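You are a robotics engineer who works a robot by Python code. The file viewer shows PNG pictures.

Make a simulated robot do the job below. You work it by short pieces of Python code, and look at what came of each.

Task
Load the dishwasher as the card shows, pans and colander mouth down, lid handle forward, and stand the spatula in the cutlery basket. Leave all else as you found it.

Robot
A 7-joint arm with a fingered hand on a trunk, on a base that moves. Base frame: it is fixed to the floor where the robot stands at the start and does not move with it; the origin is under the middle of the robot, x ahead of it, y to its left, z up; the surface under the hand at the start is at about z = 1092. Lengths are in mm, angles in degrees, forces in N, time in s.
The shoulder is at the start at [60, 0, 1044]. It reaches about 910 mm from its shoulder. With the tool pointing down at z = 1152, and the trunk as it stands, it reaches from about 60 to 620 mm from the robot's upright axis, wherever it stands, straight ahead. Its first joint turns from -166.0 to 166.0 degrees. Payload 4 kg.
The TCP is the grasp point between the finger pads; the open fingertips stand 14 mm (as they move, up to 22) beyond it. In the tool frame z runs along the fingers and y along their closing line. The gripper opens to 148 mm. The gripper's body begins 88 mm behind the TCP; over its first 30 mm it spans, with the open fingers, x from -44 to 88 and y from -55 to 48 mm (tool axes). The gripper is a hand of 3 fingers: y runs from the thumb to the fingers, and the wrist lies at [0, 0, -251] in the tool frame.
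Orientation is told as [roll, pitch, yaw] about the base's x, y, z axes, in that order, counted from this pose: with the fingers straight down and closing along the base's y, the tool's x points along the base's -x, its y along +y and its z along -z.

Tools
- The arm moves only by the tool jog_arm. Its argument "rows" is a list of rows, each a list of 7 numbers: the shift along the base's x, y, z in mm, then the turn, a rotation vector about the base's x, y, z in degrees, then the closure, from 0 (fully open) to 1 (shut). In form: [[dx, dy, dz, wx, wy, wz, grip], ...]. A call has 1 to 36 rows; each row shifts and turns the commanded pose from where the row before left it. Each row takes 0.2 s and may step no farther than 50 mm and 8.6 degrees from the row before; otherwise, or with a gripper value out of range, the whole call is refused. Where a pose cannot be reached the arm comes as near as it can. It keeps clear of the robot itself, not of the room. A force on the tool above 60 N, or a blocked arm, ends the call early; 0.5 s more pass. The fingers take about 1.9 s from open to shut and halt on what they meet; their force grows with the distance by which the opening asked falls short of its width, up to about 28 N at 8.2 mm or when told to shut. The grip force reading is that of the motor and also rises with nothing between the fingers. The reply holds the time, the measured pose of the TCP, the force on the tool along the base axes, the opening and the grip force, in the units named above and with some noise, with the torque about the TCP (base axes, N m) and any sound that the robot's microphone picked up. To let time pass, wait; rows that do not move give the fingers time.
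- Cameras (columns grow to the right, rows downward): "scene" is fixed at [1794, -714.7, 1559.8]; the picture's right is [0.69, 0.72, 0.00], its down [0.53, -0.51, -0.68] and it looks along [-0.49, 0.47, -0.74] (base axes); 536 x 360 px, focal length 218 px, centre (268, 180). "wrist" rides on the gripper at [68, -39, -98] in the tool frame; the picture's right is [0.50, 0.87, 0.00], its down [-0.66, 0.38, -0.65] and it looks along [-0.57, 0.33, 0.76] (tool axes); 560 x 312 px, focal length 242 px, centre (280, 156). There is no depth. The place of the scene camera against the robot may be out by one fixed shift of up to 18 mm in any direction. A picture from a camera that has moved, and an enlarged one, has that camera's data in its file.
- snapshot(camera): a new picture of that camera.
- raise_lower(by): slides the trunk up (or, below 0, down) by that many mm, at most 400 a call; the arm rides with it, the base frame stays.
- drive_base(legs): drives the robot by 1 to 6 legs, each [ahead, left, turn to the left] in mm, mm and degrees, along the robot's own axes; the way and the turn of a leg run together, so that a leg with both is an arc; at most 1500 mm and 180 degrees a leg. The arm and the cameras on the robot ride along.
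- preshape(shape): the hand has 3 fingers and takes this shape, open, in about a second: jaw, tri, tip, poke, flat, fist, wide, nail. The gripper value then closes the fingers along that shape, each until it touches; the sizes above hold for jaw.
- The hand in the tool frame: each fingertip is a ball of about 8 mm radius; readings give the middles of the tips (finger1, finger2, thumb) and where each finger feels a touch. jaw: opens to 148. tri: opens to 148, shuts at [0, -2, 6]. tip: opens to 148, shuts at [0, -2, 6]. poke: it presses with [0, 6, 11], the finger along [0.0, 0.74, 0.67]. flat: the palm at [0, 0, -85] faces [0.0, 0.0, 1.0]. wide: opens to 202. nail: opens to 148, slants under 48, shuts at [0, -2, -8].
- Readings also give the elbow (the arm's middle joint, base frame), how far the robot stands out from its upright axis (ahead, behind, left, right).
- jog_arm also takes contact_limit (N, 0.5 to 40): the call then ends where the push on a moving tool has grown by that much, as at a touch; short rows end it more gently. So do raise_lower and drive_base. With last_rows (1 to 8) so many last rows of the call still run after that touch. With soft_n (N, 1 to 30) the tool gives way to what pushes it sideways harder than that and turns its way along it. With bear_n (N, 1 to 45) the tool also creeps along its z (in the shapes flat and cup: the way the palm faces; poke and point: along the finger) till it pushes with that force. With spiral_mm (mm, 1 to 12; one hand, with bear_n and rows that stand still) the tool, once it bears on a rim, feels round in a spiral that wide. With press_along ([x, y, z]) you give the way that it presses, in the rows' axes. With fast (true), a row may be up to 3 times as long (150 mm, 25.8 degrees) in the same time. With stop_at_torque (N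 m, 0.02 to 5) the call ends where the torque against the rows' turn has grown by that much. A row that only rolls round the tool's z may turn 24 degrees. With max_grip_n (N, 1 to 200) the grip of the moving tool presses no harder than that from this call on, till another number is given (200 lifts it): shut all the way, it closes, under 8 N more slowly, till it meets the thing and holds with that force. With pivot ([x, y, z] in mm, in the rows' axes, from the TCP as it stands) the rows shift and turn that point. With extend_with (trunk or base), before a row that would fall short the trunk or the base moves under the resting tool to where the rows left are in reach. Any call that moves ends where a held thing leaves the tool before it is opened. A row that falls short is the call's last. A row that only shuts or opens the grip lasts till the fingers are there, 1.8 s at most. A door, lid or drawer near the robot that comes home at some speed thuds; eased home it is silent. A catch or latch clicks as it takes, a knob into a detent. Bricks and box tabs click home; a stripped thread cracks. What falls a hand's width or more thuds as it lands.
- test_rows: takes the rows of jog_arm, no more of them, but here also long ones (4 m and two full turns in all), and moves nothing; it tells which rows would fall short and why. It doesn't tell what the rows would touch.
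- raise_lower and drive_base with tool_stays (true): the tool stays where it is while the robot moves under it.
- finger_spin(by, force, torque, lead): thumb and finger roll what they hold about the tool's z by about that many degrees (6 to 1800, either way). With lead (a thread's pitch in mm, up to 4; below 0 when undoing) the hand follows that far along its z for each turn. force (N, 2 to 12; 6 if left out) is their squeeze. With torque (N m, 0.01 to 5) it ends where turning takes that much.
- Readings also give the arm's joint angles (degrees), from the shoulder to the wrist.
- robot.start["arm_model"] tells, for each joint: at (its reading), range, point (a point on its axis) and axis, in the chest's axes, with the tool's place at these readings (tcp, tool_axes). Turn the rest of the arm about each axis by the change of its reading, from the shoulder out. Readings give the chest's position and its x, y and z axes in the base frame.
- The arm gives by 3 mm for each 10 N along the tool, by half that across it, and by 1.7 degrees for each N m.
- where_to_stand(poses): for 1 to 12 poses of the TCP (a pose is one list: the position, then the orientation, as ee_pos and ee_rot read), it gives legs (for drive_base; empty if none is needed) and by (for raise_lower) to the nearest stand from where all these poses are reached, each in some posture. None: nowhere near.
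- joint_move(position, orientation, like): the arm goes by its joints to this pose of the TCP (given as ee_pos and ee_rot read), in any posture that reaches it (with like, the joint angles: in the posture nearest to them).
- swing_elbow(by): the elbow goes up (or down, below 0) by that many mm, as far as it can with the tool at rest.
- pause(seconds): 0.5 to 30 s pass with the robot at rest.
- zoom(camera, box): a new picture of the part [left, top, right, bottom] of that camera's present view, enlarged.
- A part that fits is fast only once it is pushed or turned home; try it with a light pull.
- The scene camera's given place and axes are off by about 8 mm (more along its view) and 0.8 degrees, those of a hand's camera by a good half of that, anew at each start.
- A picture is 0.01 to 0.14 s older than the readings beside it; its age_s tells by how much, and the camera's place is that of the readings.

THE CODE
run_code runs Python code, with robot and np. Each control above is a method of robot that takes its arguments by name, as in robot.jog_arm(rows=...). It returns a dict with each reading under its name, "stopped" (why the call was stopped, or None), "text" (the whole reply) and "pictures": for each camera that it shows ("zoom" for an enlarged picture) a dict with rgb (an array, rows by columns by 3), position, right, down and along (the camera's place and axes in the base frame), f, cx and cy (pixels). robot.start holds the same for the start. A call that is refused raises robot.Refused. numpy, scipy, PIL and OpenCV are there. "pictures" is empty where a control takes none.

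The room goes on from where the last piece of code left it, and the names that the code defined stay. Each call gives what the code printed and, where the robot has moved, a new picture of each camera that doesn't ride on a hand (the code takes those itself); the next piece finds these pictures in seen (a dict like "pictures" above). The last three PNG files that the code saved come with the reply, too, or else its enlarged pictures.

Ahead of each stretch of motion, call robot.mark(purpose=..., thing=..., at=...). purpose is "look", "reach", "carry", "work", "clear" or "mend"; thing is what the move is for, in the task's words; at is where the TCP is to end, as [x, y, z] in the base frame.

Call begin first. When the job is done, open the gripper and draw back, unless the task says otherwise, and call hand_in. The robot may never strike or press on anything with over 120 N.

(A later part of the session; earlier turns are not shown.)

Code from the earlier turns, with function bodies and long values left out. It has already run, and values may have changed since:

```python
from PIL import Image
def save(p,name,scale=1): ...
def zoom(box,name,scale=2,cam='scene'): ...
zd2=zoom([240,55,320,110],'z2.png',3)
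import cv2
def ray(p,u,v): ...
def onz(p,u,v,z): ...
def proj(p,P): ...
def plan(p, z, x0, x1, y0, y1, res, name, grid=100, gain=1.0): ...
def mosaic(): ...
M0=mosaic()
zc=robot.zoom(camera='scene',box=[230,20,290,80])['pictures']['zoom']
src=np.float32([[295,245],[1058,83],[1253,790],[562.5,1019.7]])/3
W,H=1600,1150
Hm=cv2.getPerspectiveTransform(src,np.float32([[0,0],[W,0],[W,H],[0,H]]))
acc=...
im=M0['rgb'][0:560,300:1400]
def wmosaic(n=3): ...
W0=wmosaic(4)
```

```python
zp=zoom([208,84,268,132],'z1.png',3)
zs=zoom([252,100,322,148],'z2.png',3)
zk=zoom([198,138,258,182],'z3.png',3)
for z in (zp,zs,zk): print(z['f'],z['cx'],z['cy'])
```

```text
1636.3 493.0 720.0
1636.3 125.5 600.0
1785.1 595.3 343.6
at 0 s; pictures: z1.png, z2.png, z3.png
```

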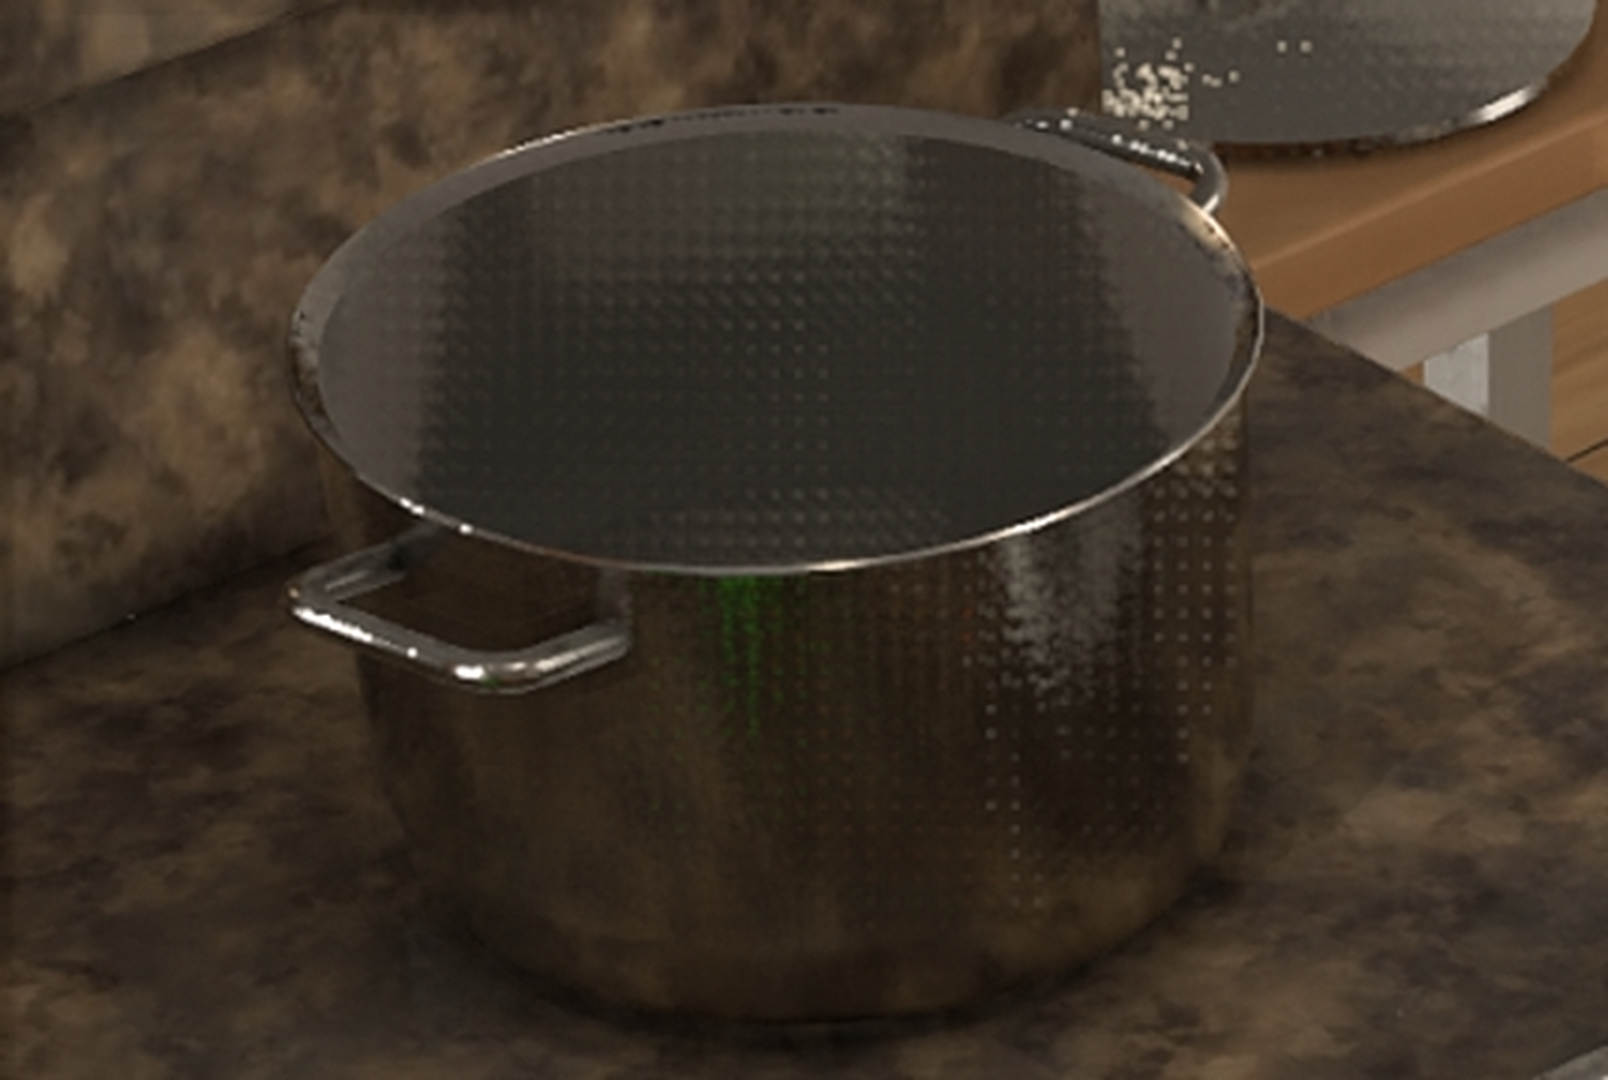

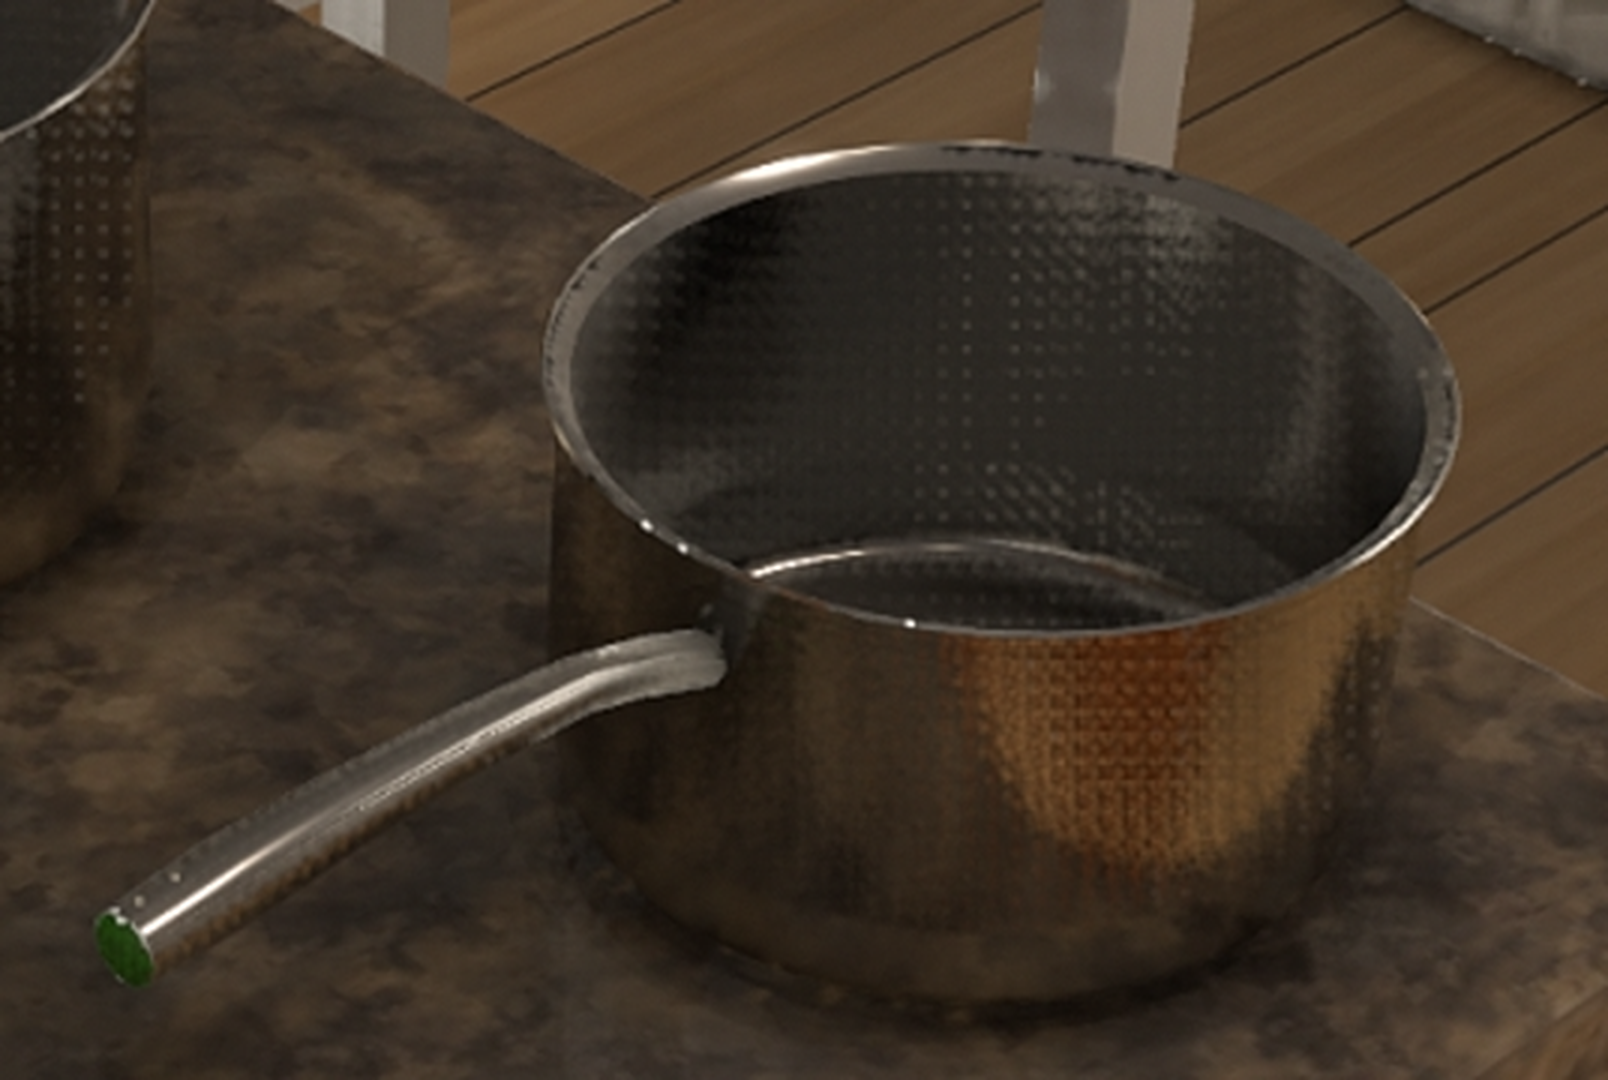

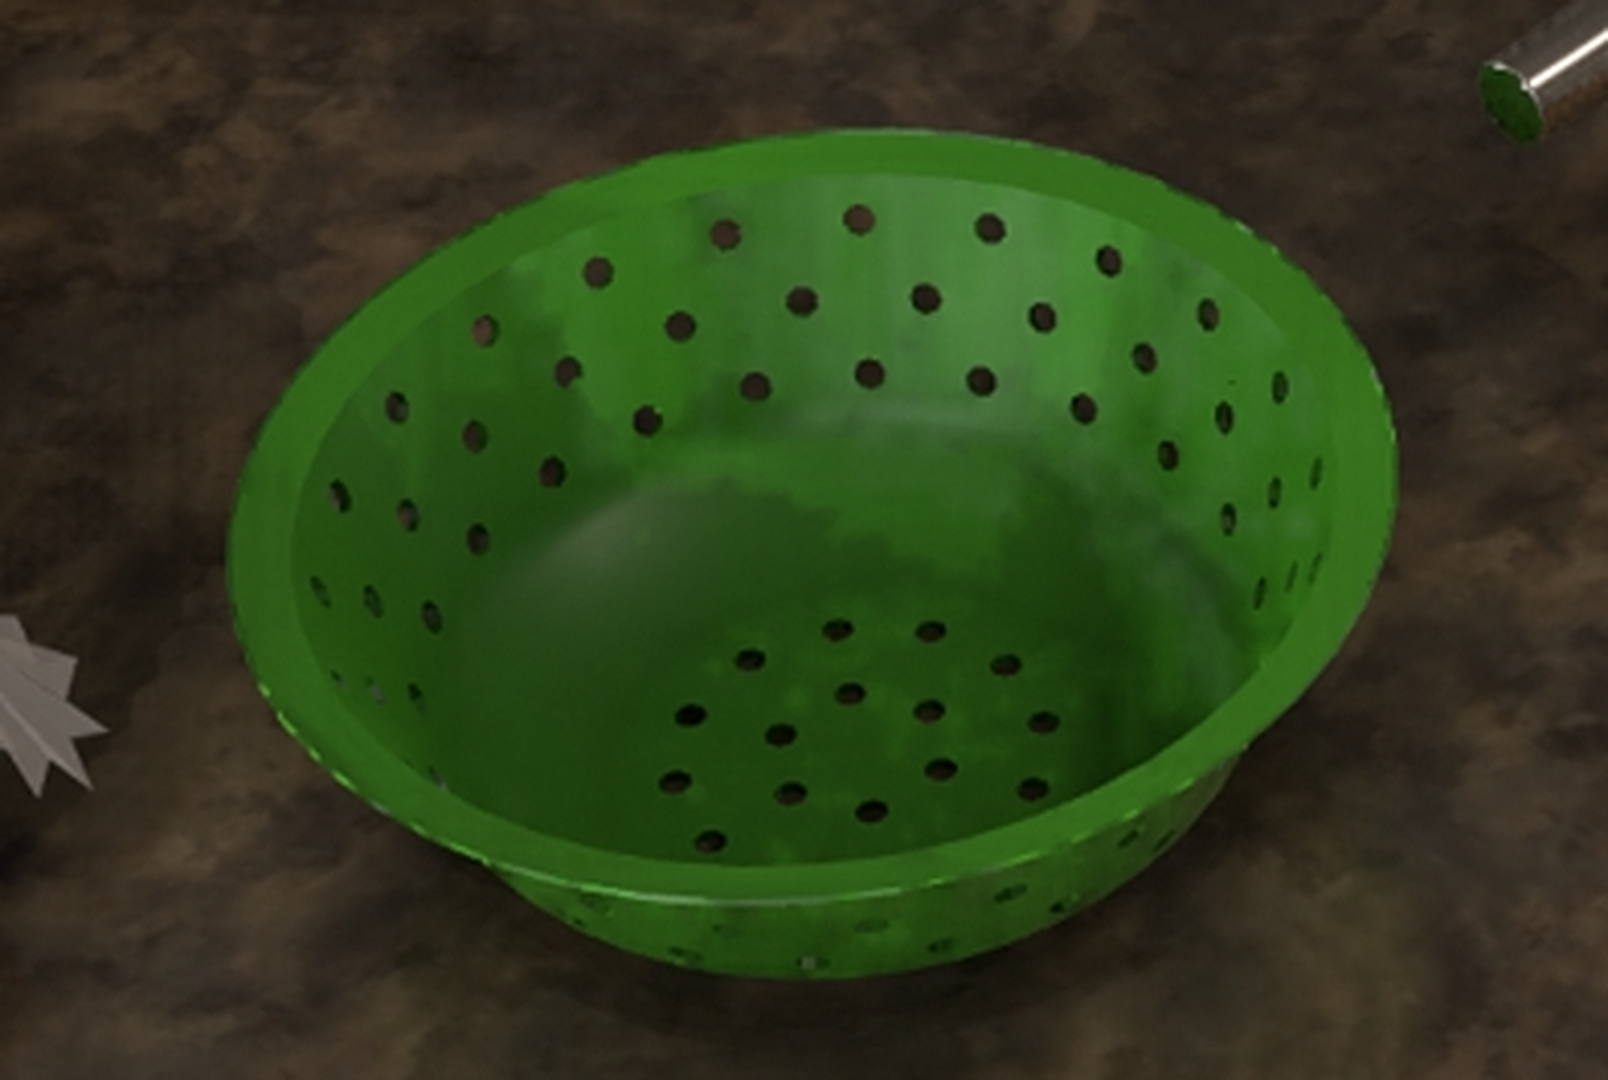

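```python
from scipy.optimize import least_squares
from scipy.spatial.transform import Rotation as Rot
def fitc(p,pts,z,s=3):
    P=np.array([onz(p,u/s,v/s,z) for u,v in pts])[:,:2]
    A=np.c_[2*P,np.ones(len(P))]; c=np.linalg.lstsq(A,(P**2).sum(1),rcond=None)[0]
    r=np.sqrt(c[2]+c[0]**2+c[1]**2); return c[:2].round(1),round(2*r,1),np.std(np.linalg.norm(P-c[:2],axis=1)).round(2)
potrim=[(288,360),(330,258),(500,152),(790,100),(1020,118),(1210,208),(1266,315),(1200,440),(1030,533),(830,572),(600,566),(410,510)]
panrim=[(542,360),(580,262),(760,162),(960,140),(1200,178),(1400,298),(1463,410),(1400,540),(1220,622),(1040,637),(850,614),(645,530)]
colrim=[(226,570),(270,415),(500,212),(860,127),(1160,178),(1340,305),(1399,470),(1340,645),(1150,810),(800,905),(560,888),(350,790)]
for z in (1020,1035,1050): print('pot',z,fitc(zp,potrim,z))
for z in (1000,1015,1030): print('pan',z,fitc(zs,panrim,z))
for z in (970,985,1000): print('col',z,fitc(zk,colrim,z))
print('col bottom',onz(zk,860/3,752/3,917))
# silhouettes
def tang(p,u,v,c,s=3):
    o,d=ray(p,u/s,v/s); d2=d[:2]/np.linalg.norm(d[:2]); w=np.array(c)-o[:2]
    return d2[0]*w[1]-d2[1]*w[0]
c=fitc(zp,potrim,1035)[0]
print([tang(zp,u,v,c).round(1) for u,v in [(322,480),(360,700),(380,790),(1250,450),(1252,600),(1250,720)]])
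c=fitc(zs,panrim,1015)[0]
print([tang(zs,u,v,c).round(1) for u,v in [(552,480),(548,620),(1412,580),(1390,700)]])
print('pot bottom front',onz(zp,830/3,1020/3,918),'pan bottom front',onz(zs,960/3,1005/3,918))
# kinematics
AM=robot.start['arm_model']
q0=np.array(AM['at']); PT=np.array(AM['point']); AX=np.array(AM['axis']); AX/=np.linalg.norm(AX,axis=1)[:,None]
RNG=np.array(AM['range']); TCP0=np.array(AM['tcp']); RT0=np.array(AM['tool_axes']).T
R0=np.diag([-1.,1,-1])
def rv(a): return Rot.from_rotvec(np.radians(a)).as_matrix()
def e2R(e): return Rot.from_euler('xyz',e,degrees=True).as_matrix()@R0
def R2e(R): return Rot.from_matrix(R@R0.T).as_euler('xyz',degrees=True)
def fk(q,full=False):
    R=np.eye(3); t=np.zeros(3); pts=[]
    for i in range(7):
        pts.append(R@PT[i]+t)
        Ri=rv(AX[i]*(q[i]-q0[i])); t=R@(PT[i]-Ri@PT[i])+t; R=R@Ri
    if full: return R@TCP0+t,R@RT0,np.array(pts)
    return R@TCP0+t,R@RT0
print(fk(np.array([0,0,0,2,0,0,0.]),True))
```

```text
pot 1020 (array([911.6, -89.7]), np.float64(224.5), np.float64(0.94))
pot 1035 (array([ 936.2, -107.1]), np.float64(218.2), np.float64(0.92))
pot 1050 (array([ 960.7, -124.5]), np.float64(212.0), np.float64(0.89))
pan 1000 (array([1215.6,   22. ]), np.float64(194.9), np.float64(1.26))
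pan 1015 (array([1231.1,    2.2]), np.float64(189.6), np.float64(1.22))
pan 1030 (array([1246.6,  -17.5]), np.float64(184.4), np.float64(1.19))
col 970 (array([1202.7, -369.3]), np.float64(192.3), np.float64(0.33))
col 985 (array([1217.7, -378.1]), np.float64(187.4), np.float64(0.32))
col 1000 (array([1232.8, -386.9]), np.float64(182.5), np.float64(0.31))
col bottom [1209.27431034 -374.02048528  917.        ]
[np.float64(-105.2), np.float64(-105.8), np.float64(-105.1), np.float64(103.1), np.float64(102.3), np.float64(100.7)]
[np.float64(-90.9), np.float64(-90.9), np.float64(90.7), np.float64(90.6)]
pot bottom front [1011.81979967 -168.1578117   918.        ] pan bottom front [1288.03889983  -60.49716618  918.        ]
(array([ 8.01811698e+01, -1.04611038e-01,  9.11837616e+02]), array([[ 8.63373751e-05, -9.99388230e-01,  3.49738093e-02],
       [ 9.99999990e-01,  8.09362038e-05, -1.55850472e-04],
       [ 1.52924480e-04,  3.49738224e-02,  9.99388217e-01]]), array([[ 6.00000000e+01, -1.00000000e-01, -1.61700000e+02],
       [ 6.00042421e+01, -1.00565642e-01,  1.99999943e-01],
       [ 6.00135790e+01, -8.30696195e-02,  1.01223461e+02],
       [ 9.65690770e+01, -7.65831863e-02,  3.36799999e+02],
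       [ 6.37568010e+01, -8.14368038e-02,  4.41432425e+02],
       [ 7.14084249e+01, -1.65423415e-01,  6.61291142e+02],
       [ 7.38614025e+01, -7.64488575e-02,  7.31248165e+02]]))
at 0 s; pictures: none, as the robot has not moved
```

```python
from scipy.spatial.transform import Slerp
ST={'r':robot.start,'g':0.0}
LOG=[]
def upd(r,show=True):
    ST['r']=r; LOG.append(r)
    if show:
        print('t',r['time_s'],'stop',r['stopped'],'pos',r['ee_pos'],'rot',r['ee_rot'],'F',r['wrist_force'],'M',r['moment'],'open',r['opening'],'gf',r['grip_force'])
        print('   q',r['joint angles'],'base',r['robot x, y, heading'],'chest z',r['chest position'][2],'out',r['stands out'])
        known={'stopped','text','time_s','ee_pos','ee_rot','wrist_force','moment','opening','grip_force','shape','fingertips','joint angles','elbow','trunk travel left (down, up)','robot x, y, heading','stands out','chest position','chest axes','pictures'}
        ex={k:v for k,v in r.items() if k not in known}
        if ex: print('   extra',ex)
    return r
def cur():
    r=ST['r']; return np.array(r['ee_pos'],float),e2R(r['ee_rot'])
def rows_from(poses,start=None):
    p,R=start if start is not None else cur()
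    rows=[]
    for (p2,R2,g) in poses:
        w=np.degrees(Rot.from_matrix(R2@R.T).as_rotvec())
        rows.append([float(x) for x in list(np.asarray(p2)-p)+list(w)+[g]]); p,R=np.asarray(p2,float),R2
    return rows
def path(wps,v=40,w=7,start=None,g0=None,ease=True,smooth=0.0):
    """wps: list of (p,R,g). returns list of poses, one per row"""
    p,R=start if start is not None else cur()
    g=ST['g'] if g0 is None else g0
    K=[(np.asarray(p,float),R,g)]
    for (p2,R2,g2) in wps:
        K.append((np.asarray(p2,float),K[-1][1] if R2 is None else R2,K[-1][2] if g2 is None else g2))
    L=[0]
    for a,b in zip(K[:-1],K[1:]):
        L.append(L[-1]+max(np.linalg.norm(b[0]-a[0])/v,np.degrees(Rot.from_matrix(b[1]@a[1].T).magnitude())/w,1e-3))
    L=np.array(L); T=L[-1]
    if ease and T>2:
        n=int(np.ceil(T+1.0)); wt=np.ones(n); wt[0]=wt[-1]=0.5
    else:
        n=max(1,int(np.ceil(T))); wt=np.ones(n)
    s=np.cumsum(wt)/wt.sum()*T
    sl=Slerp(L,Rot.from_matrix([k[1] for k in K])); P=np.array([k[0] for k in K]); G=np.array([k[2] for k in K])
    def at(x): return np.array([np.interp(x,L,P[:,i]) for i in range(3)])
    out=[]
    for x in s:
        x=min(x,T); h=min(smooth,x,T-x)
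        pp=np.mean([at(x+d) for d in np.linspace(-h,h,7)],0) if h>0 else at(x)
        out.append((pp,sl(x).as_matrix(),float(np.interp(x,L,G))))
    return out
def run(poses,start=None,show=True,**kw):
    rows=rows_from(poses,start)
    for i in range(0,len(rows),36):
        r=upd(robot.jog_arm(rows=rows[i:i+36],**kw),show); 
        ST['g']=rows[i:i+36][-1][6]
        if r['stopped']: break
    return r
def go(wps,v=40,w=7,smooth=0.0,**kw): return run(path(wps,v,w,smooth=smooth),**kw)
def twist(a,b):
    th=np.radians(b[2]-a[2]); h=np.radians(a[2])
    d=np.array([[np.cos(h),np.sin(h)],[-np.sin(h),np.cos(h)]])@(np.array(b[:2],float)-a[:2])
    if abs(th)>1e-6:
        V=np.array([[np.sin(th),-(1-np.cos(th))],[1-np.cos(th),np.sin(th)]])/th; d=np.linalg.solve(V,d)
    return [float(d[0]),float(d[1]),float(b[2]-a[2])]
def drive(pts,**kw):
    a=np.array(ST['r']['robot x, y, heading'],float); legs=[]
    for b in pts:
        b=np.array(b,float); b[2]=a[2]+(b[2]-a[2]+180)%360-180
        legs.append(twist(a,b)); a=b
    return upd(robot.drive_base(legs=legs,**kw))
def wshot(name='w.png',n=2,scale=None):
    m=wmosaic(n) if n>1 else robot.snapshot(camera='wrist')['pictures']['wrist']
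    save(m,name,scale or 2.5/n); return m
robot.mark(purpose='reach',thing='lid',at=[585,365,900])
go([([360,-15,1230],e2R([0,0,0]),0)])
drive([(-205,230,0),(-205,700,0)])
W1=wshot()
```

```text
t 2.1 stop stopped in row 4: the arm was blocked (forearm on something outside); the commanded pose is now the measured one pos [373.9, -11.0, 1190.7] rot [-0.1, -0.3, -0.1] F [0.5, -0.5, 0.2] M [0.01, 0.02, -0.01] open 148.0 gf 0.1
   q [-16.2, -7.7, -15.7, 93.6, -2.2, 93.6, -89.4] base [-1.3, -0.7, -0.2] chest z 1043.8 out [457.0, 294.0, 339.0, 268.0]
   extra {"joints allow a turn about the tool's z of": [260.0, -80.0], 'the forearm leant on something, up to 62 N': '', 'hardest press of base, trunk or arm so far': '55 N', 'stops so far': 1, 'stopped in row 4': 'the arm was blocked (forearm on something outside); the commanded pose is now the measured one'}
t 8.0 stop None pos [170.1, 679.4, 1189.5] rot [-0.1, -0.3, -0.1] F [-0.1, 0.8, -1.0] M [0.04, -0.03, 0.01] open 148.0 gf 0.0
   q [-16.2, -7.7, -15.7, 93.5, -2.2, 93.6, -89.4] base [-204.2, 690.7, -0.1] chest z 1043.9 out [457.0, 300.0, 339.0, 295.0]
   extra {'hardest press of base, trunk or arm so far': '55 N', 'stops so far': 1}
at 8 s; hardest press of base, trunk or arm so far: 55 N; pictures: scene, w.png
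```

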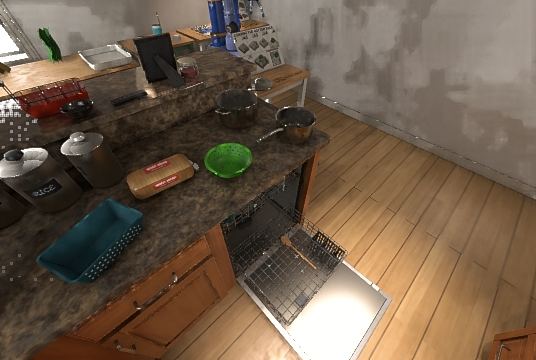

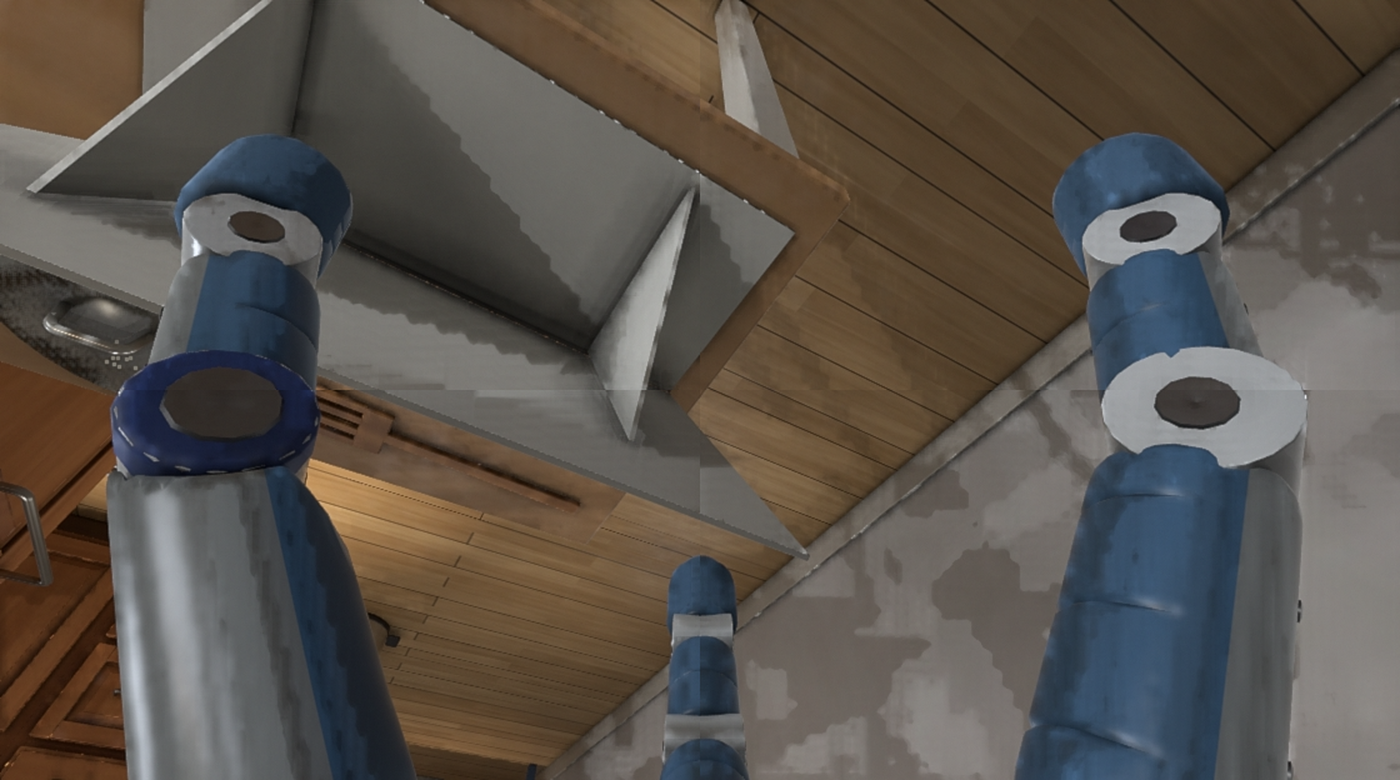

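```python
class Stop(Exception): pass
_upd=upd
def chk(r):
    if r['stopped']: raise Stop(r['stopped'])
    return r
def tri(obs):
    A=np.zeros((3,3)); b=np.zeros(3); rs=[]
    for p,u,v in obs:
        o,d=ray(p,u,v); M=np.eye(3)-np.outer(d,d); A+=M; b+=M@o; rs.append((M,o))
    X=np.linalg.solve(A,b); return X.round(1),[round(float(np.linalg.norm(M@(X-o))),1) for M,o in rs]
s=1.25
print('table corner',tri([(W1,627/s,493/s),(zd2,1415/3,348/3)]))
print('spatula end',tri([(W1,578/s,503/s),(zd2,1247/3,316/3)]))
print('card top right',tri([(W1,808/s,557/s),(zc,1058/3,83/3)]))
print('lid handle', tri([(W1,90/s,335/s),(zd2,385/3,458/3)]))
plan(W1,0,-200,3000,-600,2200,2.5,'p1.png',grid=200)
plan(W1,855,100,900,100,1000,0.8,'p2.png',grid=100)
z=zoom([160,0,290,80],'z1.png',2.5)
```

```text
table corner (array([662.3, 863. , 813.6]), [11.1, 11.1])
spatula end (array([640.9, 789.8, 852.7]), [5.7, 5.7])
card top right (array([ 287.4,  805. , 1117.4]), [7.9, 7.9])
lid handle (array([584.9, 357.8, 897.6]), [5.1, 5.1])
at 8 s; hardest press of base, trunk or arm so far: 55 N; pictures: p1.png, p2.png, z1.png
```

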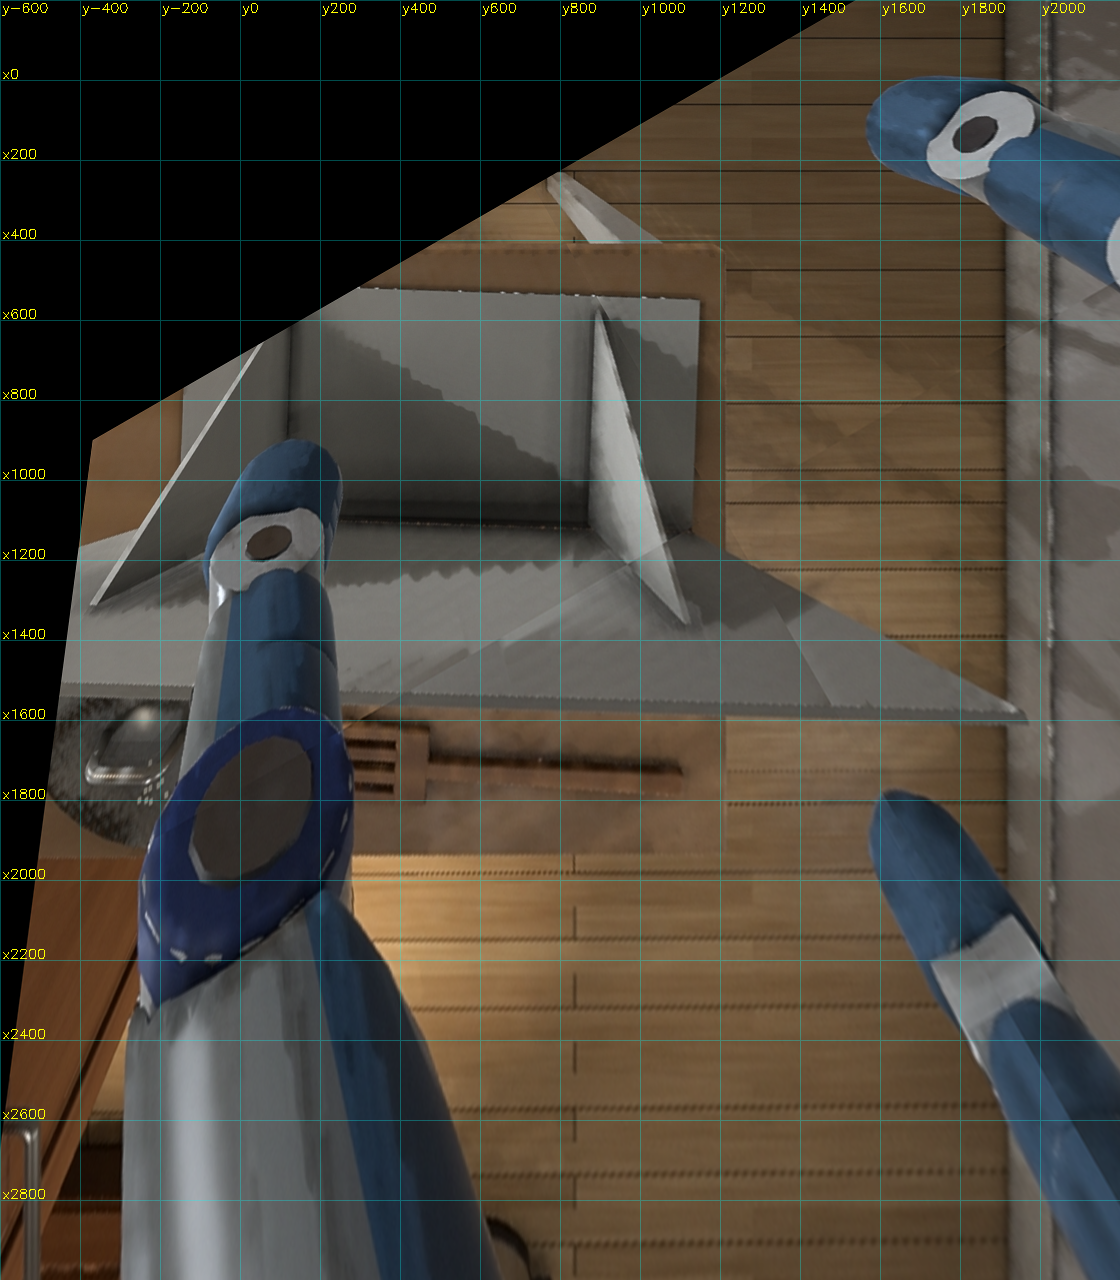

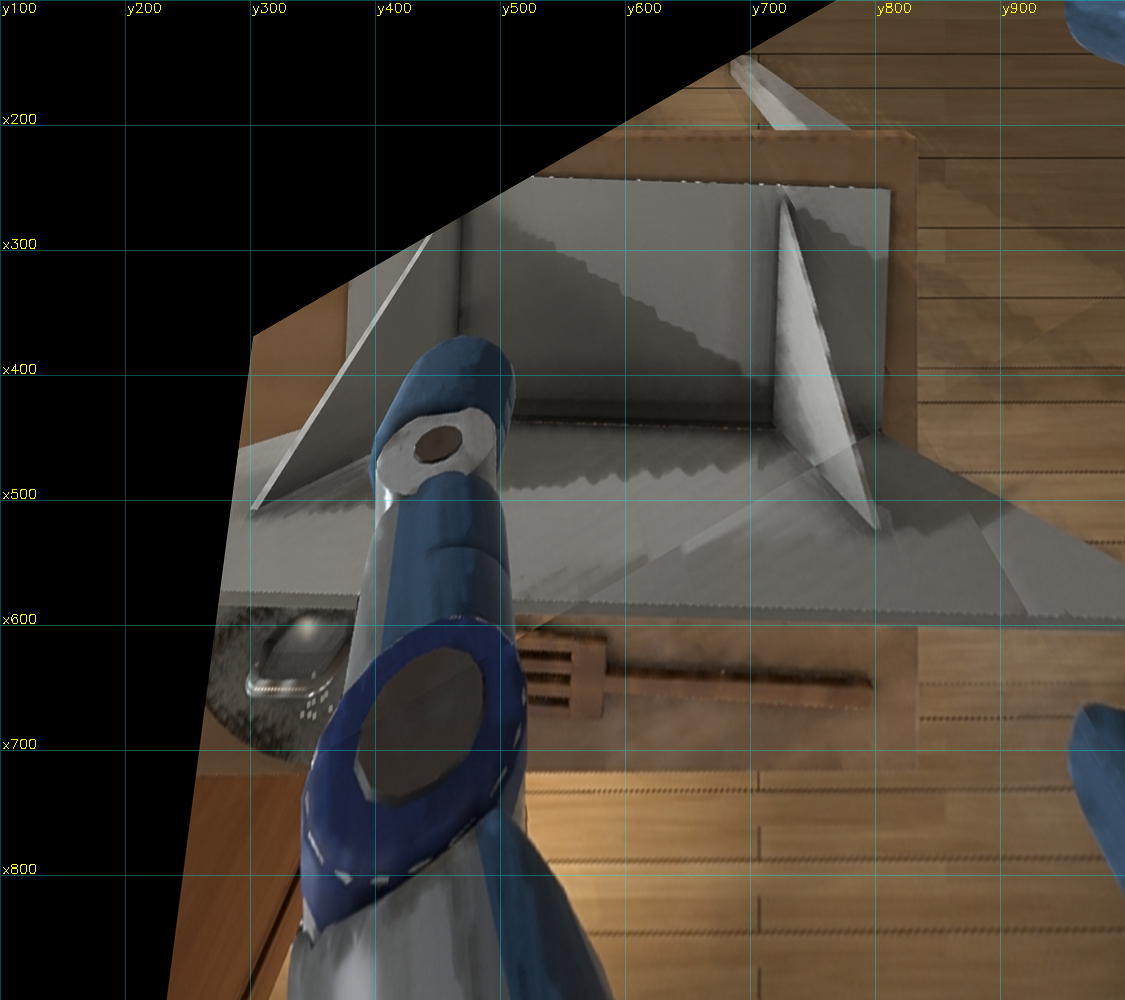

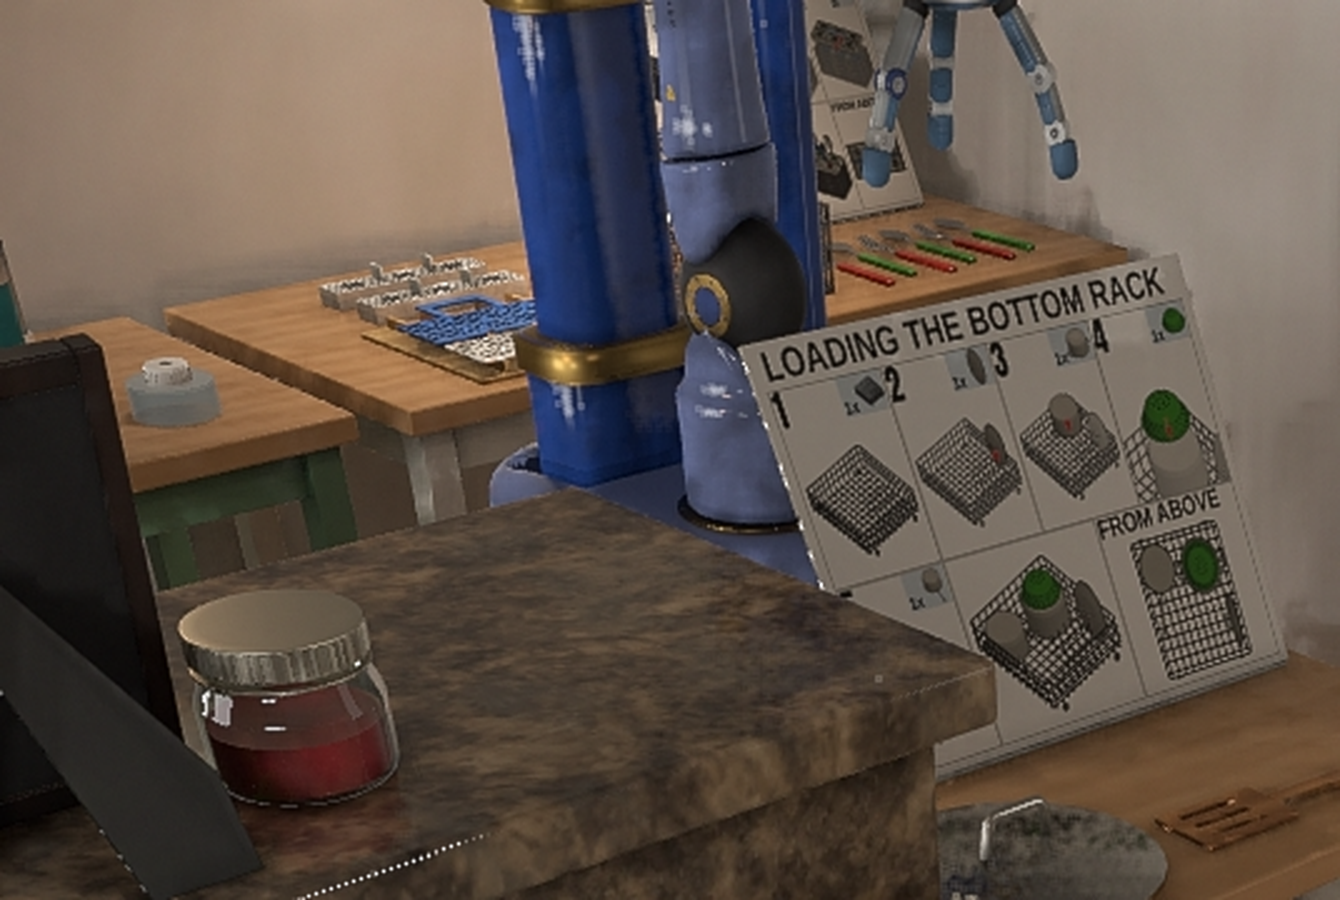

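```python
robot.mark(purpose='reach',thing='lid',at=[585,360,900])
chk(drive([(-205,1050,0),(100,1330,0),(820,1330,0),(1250,600,-165)]))
W2=wshot()
```

```text
t 31.0 stop stopped in leg 4: the robot was blocked (base on something outside, ahead, 0.26 m up); the commanded pose is now the measured one pos [989.2, 530.4, 1189.7] rot [-0.1, -0.3, -150.8] F [-0.1, 0.5, 1.0] M [-0.02, 0.04, 0.01] open 148.0 gf 0.0
   q [-16.2, -7.7, -15.7, 93.5, -2.2, 93.7, -89.4] base [1320.4, 703.5, -150.6] chest z 1044.5 out [457.0, 347.0, 339.0, 311.0]
   extra {'hardest press of base, trunk or arm so far': '55 N', 'stops so far': 2, 'stopped in leg 4': 'the robot was blocked (base on something outside, ahead, 0.26 m up); the commanded pose is now the measured one'}
Traceback (most recent call last):
  File "code12", line 3, in <module>
    chk(drive([(-205,1050,0),(100,1330,0),(820,1330,0),(1250,600,-165)]))
    ~~~^^^^^^^^^^^^^^^^^^^^^^^^^^^^^^^^^^^^^^^^^^^^^^^^^^^^^^^^^^^^^^^^^^
  File "code11", line 5, in chk
    if r['stopped']: raise Stop(r['stopped'])
                     ^^^^^^^^^^^^^^^^^^^^^^^^
Stop: stopped in leg 4: the robot was blocked (base on something outside, ahead, 0.26 m up); the commanded pose is now the measured one
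at 31 s; hardest press of base, trunk or arm so far: 55 N; pictures: scene
```

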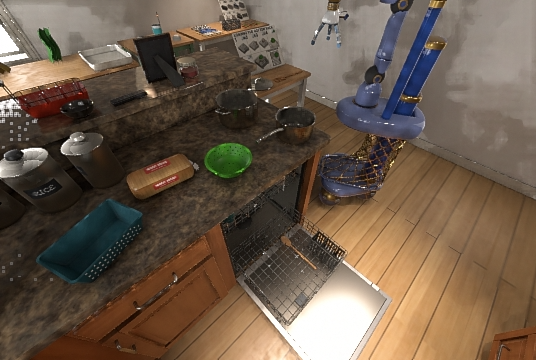

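```python
print(ST['r']['text'])
W2=wshot()
z=zoom([290,100,450,215],'z1.png',3)
plan(W2,0,300,1600,-200,1100,1.2,'p1.png',grid=100,gain=1.4)
```

```text
time_s: 31.0
ee_pos: [989.2, 530.4, 1189.7]
ee_rot: [-0.1, -0.3, -150.8]
wrist_force: [-0.1, 0.5, 1.0]
moment: [-0.02, 0.04, 0.01]
opening: 148.0
grip_force: 0.0
shape: jaw
fingertips: [[70.7, 40.7, 6.1], [-71.2, 41.1, 5.4], [0.4, -81.4, 6.0]]
joint angles: [-16.2, -7.7, -15.7, 93.5, -2.2, 93.7, -89.4]
elbow: [1266.5, 688.9, 1378.1]
trunk travel left (down, up): [-479.0, 111.0]
robot x, y, heading: [1320.4, 703.5, -150.6]
stands out: [457.0, 347.0, 339.0, 311.0]
chest position: [1320.4, 704.5, 1044.5]
chest axes: [[-0.8727, -0.4882, 0.0003], [0.4882, -0.8727, 0.0001], [0.0002, 0.0002, 1.0]]
hardest press of base, trunk or arm so far: 55 N
stops so far: 2
stopped in leg 4: the robot was blocked (base on something outside, ahead, 0.26 m up); the commanded pose is now the measured one
at 31 s; hardest press of base, trunk or arm so far: 55 N; pictures: w.png, z1.png, p1.png
```

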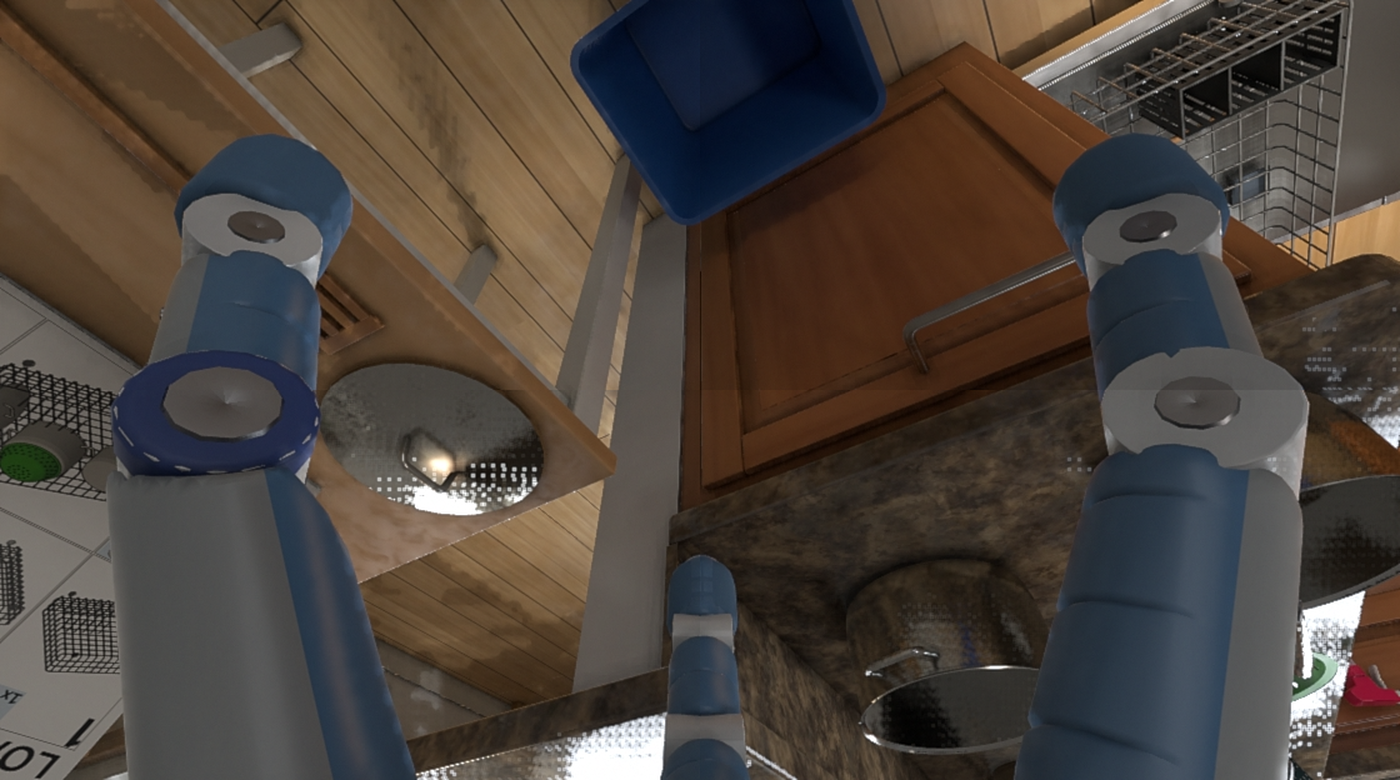

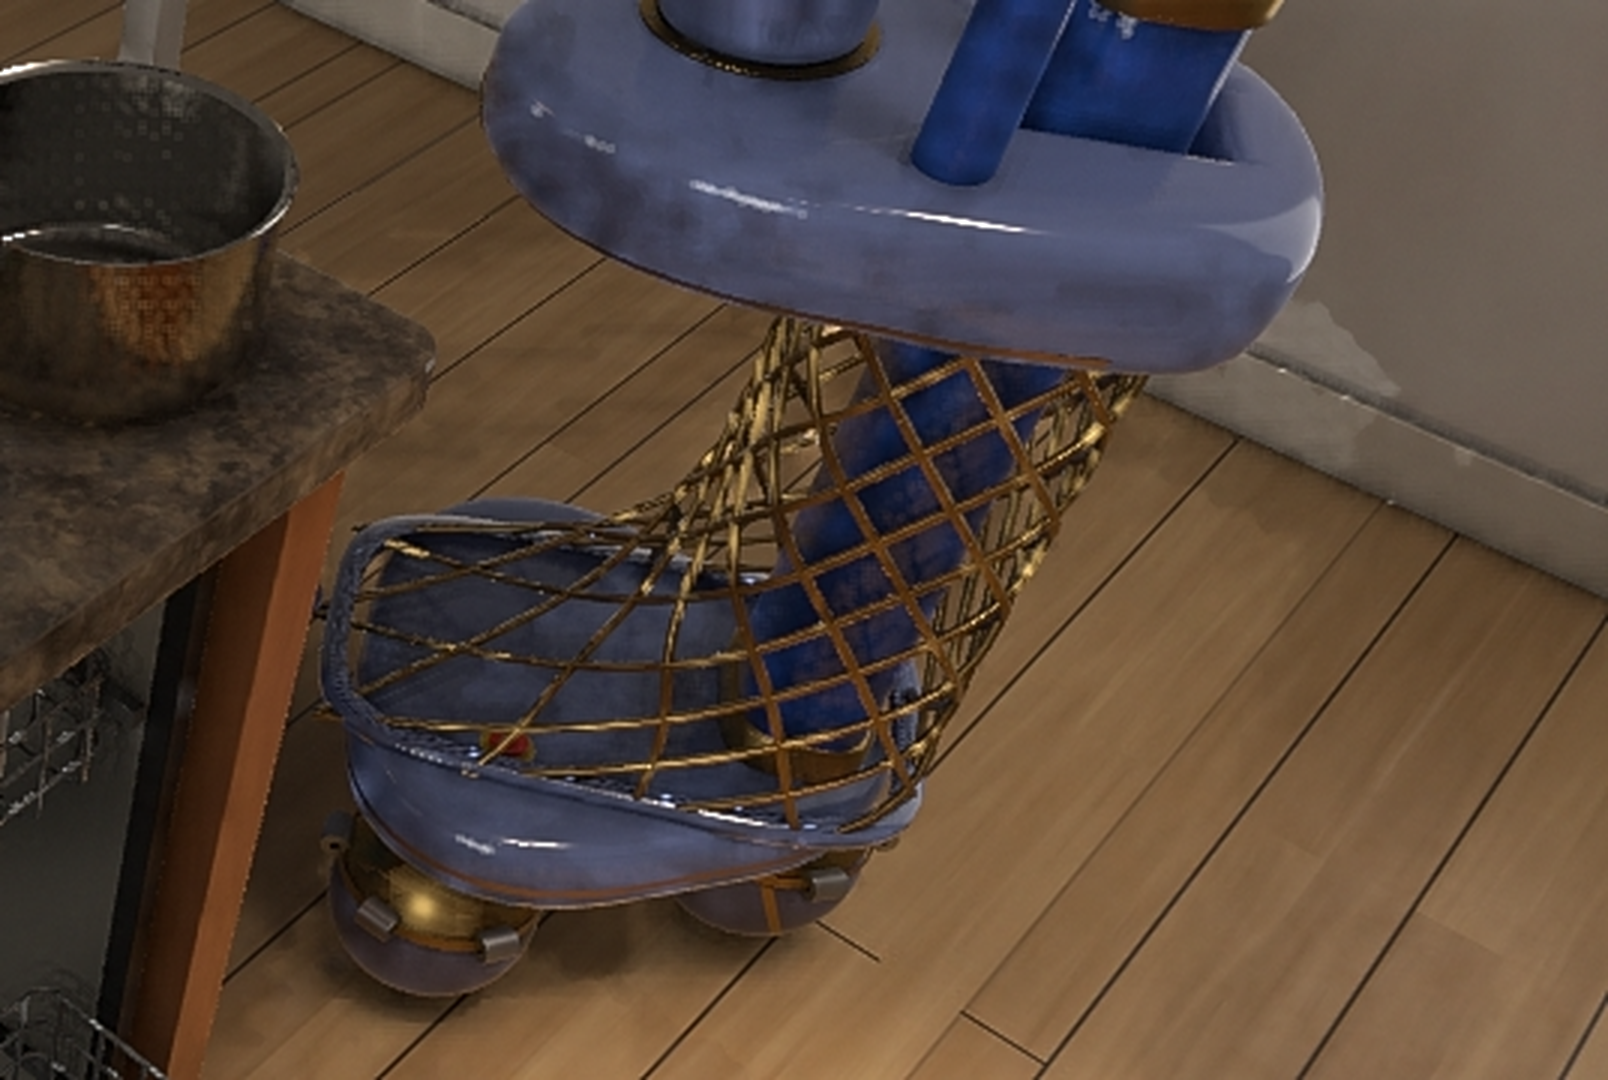

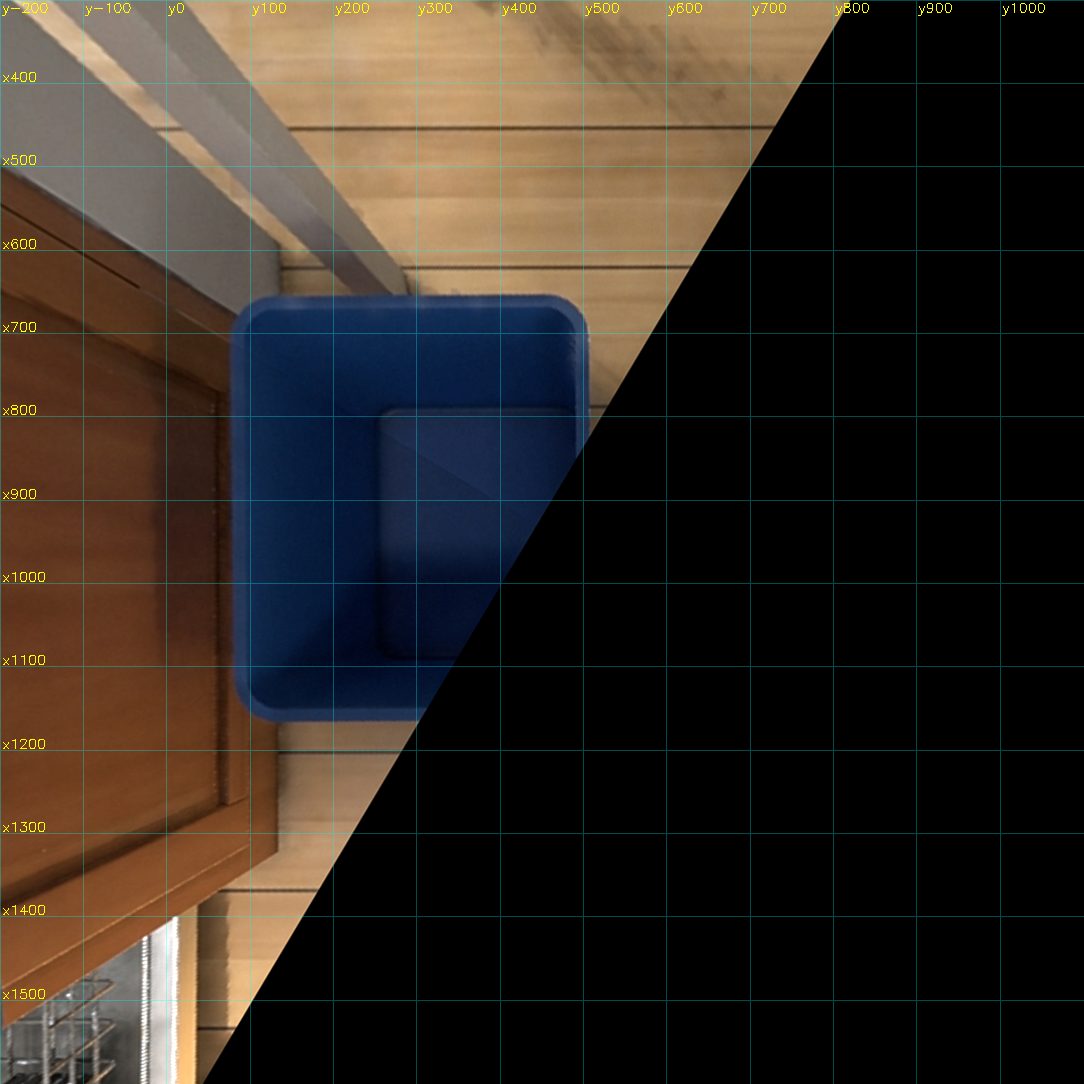

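```python
wl=zoom([120,135,230,215],'z1.png',2.5,'wrist')
wc=zoom([0,120,110,312],'z2.png',2.5,'wrist')
zl=zoom([245,70,280,98],'z3.png',2.5)
plan(W2,852,200,900,100,900,0.7,'p1.png',grid=100,gain=1.2)
```

```text
at 31 s; hardest press of base, trunk or arm so far: 55 N; pictures: z2.png, z3.png, p1.png
```

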